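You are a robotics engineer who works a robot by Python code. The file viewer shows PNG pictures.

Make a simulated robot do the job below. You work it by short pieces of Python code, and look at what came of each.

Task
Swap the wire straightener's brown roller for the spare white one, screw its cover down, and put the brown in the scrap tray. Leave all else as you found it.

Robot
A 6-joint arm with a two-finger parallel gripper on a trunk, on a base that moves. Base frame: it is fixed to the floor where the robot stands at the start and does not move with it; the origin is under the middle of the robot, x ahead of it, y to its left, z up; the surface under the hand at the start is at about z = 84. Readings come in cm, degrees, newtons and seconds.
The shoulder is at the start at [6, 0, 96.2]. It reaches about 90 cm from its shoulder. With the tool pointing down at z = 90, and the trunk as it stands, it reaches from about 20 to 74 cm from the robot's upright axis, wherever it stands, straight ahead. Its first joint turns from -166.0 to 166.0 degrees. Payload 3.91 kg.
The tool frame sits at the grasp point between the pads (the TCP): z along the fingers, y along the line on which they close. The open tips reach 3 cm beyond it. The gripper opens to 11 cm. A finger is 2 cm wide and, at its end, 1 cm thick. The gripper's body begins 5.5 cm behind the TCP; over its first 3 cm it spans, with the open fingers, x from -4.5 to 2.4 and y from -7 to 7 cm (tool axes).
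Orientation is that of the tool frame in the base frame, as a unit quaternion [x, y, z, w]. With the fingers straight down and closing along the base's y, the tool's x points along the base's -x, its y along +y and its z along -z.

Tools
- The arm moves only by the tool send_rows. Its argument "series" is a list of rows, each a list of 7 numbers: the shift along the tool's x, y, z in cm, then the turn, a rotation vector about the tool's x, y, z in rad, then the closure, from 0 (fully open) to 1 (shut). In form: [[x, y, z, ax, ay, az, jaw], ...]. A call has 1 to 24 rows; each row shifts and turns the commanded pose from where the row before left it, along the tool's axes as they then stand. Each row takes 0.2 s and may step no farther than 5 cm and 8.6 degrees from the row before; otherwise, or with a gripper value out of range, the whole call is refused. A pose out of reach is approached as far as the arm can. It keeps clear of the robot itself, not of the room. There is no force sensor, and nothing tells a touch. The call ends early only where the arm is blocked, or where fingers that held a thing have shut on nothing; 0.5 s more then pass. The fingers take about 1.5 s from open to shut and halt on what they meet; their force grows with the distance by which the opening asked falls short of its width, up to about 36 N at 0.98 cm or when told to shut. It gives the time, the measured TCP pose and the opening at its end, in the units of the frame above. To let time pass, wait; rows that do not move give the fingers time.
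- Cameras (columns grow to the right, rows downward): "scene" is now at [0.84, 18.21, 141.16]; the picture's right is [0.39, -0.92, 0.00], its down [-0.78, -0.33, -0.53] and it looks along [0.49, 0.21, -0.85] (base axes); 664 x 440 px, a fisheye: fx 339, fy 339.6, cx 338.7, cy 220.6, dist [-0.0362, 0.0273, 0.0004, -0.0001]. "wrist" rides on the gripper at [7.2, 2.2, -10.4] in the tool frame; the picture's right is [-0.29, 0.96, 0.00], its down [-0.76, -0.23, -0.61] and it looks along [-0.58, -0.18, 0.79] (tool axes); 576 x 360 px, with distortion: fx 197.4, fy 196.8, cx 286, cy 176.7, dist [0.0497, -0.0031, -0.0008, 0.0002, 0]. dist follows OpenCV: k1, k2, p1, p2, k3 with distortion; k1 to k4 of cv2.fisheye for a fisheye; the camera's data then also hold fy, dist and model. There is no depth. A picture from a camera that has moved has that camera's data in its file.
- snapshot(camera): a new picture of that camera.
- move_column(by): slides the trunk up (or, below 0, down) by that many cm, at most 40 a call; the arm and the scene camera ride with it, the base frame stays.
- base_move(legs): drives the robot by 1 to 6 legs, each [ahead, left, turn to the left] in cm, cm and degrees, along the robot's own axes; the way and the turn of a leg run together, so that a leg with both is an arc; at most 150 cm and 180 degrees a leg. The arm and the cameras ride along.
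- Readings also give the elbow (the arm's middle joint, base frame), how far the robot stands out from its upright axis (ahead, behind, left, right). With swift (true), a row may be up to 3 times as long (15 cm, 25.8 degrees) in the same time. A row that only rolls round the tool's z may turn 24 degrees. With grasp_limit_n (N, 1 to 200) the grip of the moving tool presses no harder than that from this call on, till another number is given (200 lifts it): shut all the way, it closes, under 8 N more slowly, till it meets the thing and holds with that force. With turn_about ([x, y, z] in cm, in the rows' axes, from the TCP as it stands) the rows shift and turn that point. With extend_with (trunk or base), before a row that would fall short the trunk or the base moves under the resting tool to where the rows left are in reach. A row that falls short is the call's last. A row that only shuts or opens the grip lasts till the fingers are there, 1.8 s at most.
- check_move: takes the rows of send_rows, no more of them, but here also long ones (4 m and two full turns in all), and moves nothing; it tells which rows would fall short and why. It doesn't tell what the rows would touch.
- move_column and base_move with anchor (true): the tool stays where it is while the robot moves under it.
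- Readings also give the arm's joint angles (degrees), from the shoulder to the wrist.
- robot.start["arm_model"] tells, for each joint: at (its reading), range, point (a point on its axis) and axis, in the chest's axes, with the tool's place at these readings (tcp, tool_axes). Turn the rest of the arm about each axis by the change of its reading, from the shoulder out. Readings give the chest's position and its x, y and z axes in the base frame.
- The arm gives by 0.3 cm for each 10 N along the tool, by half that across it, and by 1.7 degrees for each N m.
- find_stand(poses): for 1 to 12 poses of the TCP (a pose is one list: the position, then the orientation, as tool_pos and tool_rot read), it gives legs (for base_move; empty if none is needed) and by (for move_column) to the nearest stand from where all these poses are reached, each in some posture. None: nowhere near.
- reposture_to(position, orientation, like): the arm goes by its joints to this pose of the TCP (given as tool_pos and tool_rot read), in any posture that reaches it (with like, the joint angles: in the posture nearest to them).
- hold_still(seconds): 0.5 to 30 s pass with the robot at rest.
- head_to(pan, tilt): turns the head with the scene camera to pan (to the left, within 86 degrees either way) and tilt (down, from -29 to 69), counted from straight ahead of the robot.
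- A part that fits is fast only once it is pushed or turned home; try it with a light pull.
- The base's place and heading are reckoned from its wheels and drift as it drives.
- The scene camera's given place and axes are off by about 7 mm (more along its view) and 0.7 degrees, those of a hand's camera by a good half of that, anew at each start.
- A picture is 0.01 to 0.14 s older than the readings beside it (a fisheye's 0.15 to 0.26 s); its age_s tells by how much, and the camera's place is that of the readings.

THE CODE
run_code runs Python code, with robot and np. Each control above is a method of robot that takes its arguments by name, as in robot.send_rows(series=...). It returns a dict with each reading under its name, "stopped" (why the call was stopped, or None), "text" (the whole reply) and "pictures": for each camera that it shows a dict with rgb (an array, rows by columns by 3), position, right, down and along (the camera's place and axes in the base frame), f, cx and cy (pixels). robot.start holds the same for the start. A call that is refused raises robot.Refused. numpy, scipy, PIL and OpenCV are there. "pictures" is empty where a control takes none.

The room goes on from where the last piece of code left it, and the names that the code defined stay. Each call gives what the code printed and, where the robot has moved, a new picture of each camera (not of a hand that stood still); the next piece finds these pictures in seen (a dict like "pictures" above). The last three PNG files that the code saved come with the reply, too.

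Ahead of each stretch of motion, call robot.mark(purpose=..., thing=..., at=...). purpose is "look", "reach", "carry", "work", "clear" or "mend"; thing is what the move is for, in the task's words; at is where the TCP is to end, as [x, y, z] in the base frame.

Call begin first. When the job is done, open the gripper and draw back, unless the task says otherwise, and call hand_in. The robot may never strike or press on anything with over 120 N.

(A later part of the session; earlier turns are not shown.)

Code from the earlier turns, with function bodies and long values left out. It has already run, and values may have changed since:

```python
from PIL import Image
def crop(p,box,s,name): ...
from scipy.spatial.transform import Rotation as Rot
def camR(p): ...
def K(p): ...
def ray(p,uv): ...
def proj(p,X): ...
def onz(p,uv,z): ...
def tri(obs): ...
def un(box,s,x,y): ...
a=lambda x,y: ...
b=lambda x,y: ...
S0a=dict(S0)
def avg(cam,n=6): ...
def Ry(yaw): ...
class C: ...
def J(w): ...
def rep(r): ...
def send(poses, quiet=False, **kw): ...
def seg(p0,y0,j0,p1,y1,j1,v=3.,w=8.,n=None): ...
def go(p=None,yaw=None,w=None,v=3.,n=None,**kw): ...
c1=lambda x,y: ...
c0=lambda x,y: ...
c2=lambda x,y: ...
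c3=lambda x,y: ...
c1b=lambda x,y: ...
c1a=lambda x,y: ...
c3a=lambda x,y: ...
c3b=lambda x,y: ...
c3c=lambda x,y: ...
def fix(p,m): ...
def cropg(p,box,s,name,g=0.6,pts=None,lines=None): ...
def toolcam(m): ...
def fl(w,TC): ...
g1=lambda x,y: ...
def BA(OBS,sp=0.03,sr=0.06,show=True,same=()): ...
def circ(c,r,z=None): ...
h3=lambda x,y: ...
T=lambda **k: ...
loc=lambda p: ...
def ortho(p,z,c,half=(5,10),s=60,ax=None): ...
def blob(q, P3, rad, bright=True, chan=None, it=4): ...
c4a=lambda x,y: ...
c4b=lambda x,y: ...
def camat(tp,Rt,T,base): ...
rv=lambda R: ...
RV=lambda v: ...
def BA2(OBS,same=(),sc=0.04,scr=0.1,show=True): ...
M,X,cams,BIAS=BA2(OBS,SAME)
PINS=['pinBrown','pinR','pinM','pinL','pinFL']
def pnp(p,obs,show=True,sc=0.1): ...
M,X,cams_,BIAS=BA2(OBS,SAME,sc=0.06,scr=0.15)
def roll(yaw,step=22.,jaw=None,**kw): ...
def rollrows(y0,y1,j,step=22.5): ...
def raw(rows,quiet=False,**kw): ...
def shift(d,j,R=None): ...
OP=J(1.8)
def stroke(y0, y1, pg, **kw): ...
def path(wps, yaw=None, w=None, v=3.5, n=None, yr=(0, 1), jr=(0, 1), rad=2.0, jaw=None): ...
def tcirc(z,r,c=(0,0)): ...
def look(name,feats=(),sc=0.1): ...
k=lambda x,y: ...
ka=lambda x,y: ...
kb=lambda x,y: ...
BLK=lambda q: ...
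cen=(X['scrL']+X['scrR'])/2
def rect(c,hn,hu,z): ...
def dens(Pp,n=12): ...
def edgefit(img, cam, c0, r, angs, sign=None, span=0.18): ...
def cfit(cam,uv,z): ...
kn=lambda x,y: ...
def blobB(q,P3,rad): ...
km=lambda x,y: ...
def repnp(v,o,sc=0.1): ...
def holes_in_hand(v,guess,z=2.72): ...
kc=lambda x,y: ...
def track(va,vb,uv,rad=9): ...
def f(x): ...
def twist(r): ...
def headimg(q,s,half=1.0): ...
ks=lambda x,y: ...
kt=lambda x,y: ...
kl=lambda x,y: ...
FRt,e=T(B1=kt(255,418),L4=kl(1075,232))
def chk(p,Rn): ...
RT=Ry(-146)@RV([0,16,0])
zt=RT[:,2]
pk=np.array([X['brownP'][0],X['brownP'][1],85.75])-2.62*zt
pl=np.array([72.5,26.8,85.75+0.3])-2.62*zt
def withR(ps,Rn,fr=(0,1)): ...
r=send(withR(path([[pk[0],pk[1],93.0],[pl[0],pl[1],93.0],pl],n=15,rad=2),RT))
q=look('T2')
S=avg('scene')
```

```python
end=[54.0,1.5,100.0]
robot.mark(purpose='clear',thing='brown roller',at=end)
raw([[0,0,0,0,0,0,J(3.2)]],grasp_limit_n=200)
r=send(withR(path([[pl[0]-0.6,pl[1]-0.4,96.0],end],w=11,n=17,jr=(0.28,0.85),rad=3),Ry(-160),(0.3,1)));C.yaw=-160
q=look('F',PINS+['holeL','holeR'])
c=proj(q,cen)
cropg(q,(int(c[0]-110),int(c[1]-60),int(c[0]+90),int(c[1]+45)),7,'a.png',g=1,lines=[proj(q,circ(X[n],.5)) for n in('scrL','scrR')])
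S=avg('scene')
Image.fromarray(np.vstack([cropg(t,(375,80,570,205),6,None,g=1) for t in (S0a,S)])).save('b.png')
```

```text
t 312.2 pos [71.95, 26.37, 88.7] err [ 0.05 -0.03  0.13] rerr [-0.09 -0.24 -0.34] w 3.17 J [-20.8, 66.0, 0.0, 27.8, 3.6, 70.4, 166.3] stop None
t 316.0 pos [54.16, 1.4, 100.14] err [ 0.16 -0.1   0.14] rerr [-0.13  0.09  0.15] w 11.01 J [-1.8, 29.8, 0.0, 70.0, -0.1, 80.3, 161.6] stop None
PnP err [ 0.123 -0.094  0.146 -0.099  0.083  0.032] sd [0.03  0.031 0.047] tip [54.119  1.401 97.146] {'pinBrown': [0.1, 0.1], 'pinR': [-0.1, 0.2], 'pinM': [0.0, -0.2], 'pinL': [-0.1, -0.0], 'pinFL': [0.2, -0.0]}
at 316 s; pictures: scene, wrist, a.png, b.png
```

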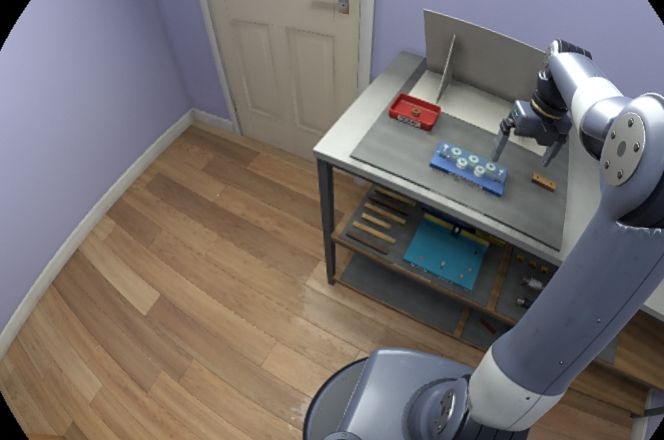

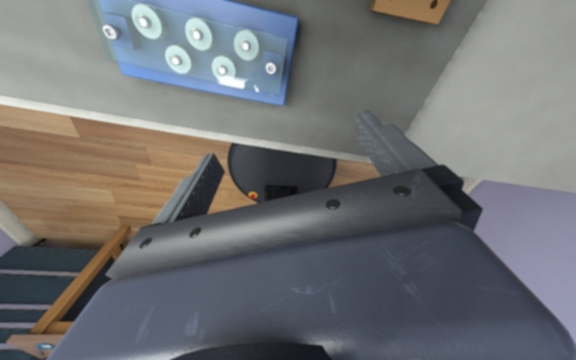

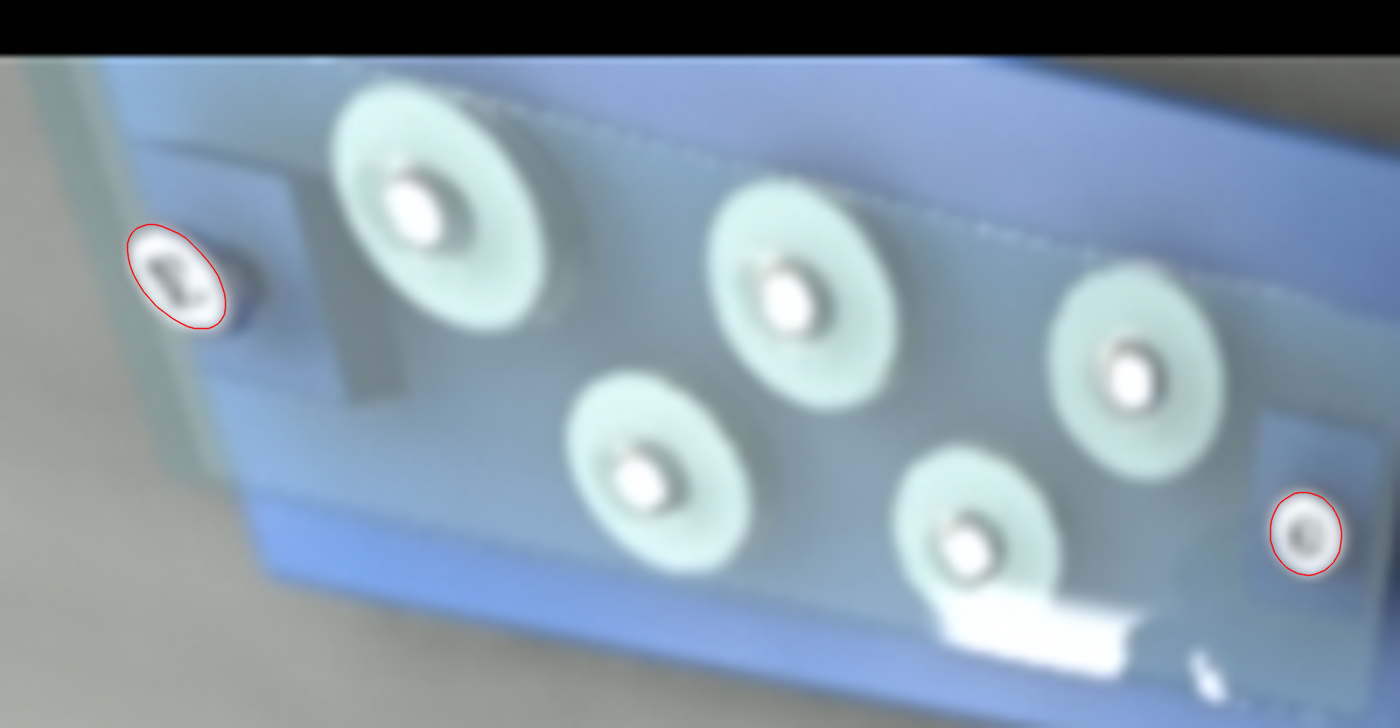

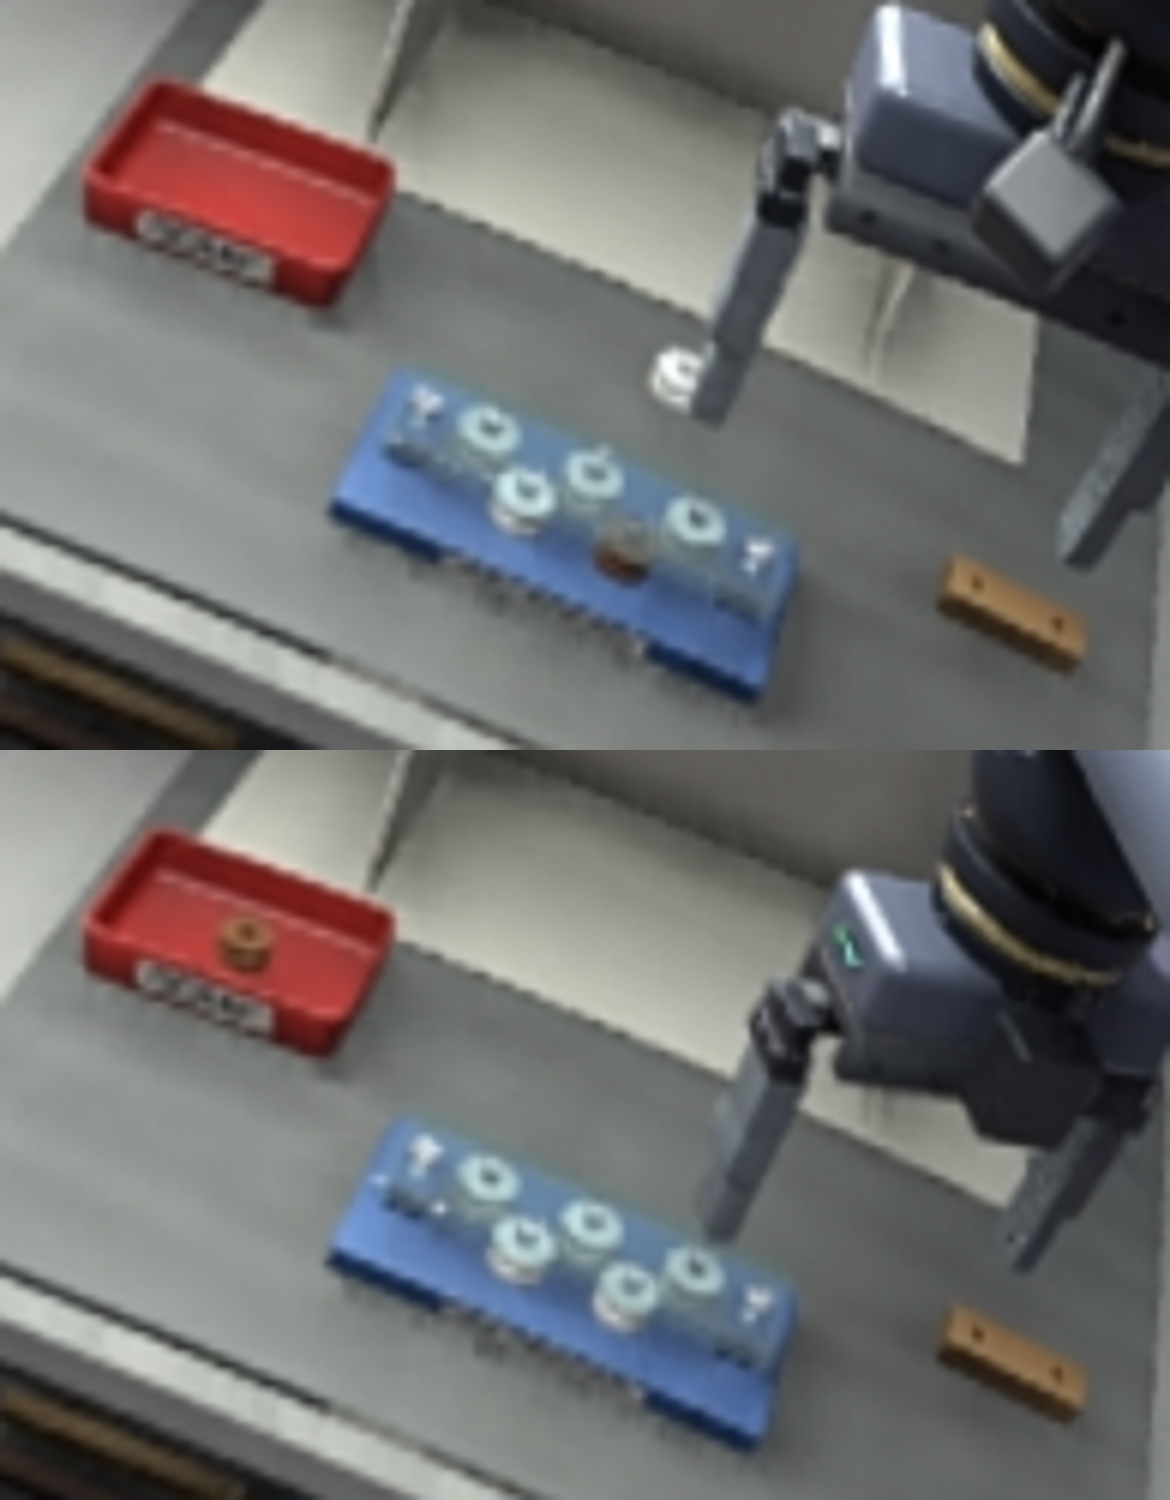

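Request:
hand_in()

```text
Handed in.
```

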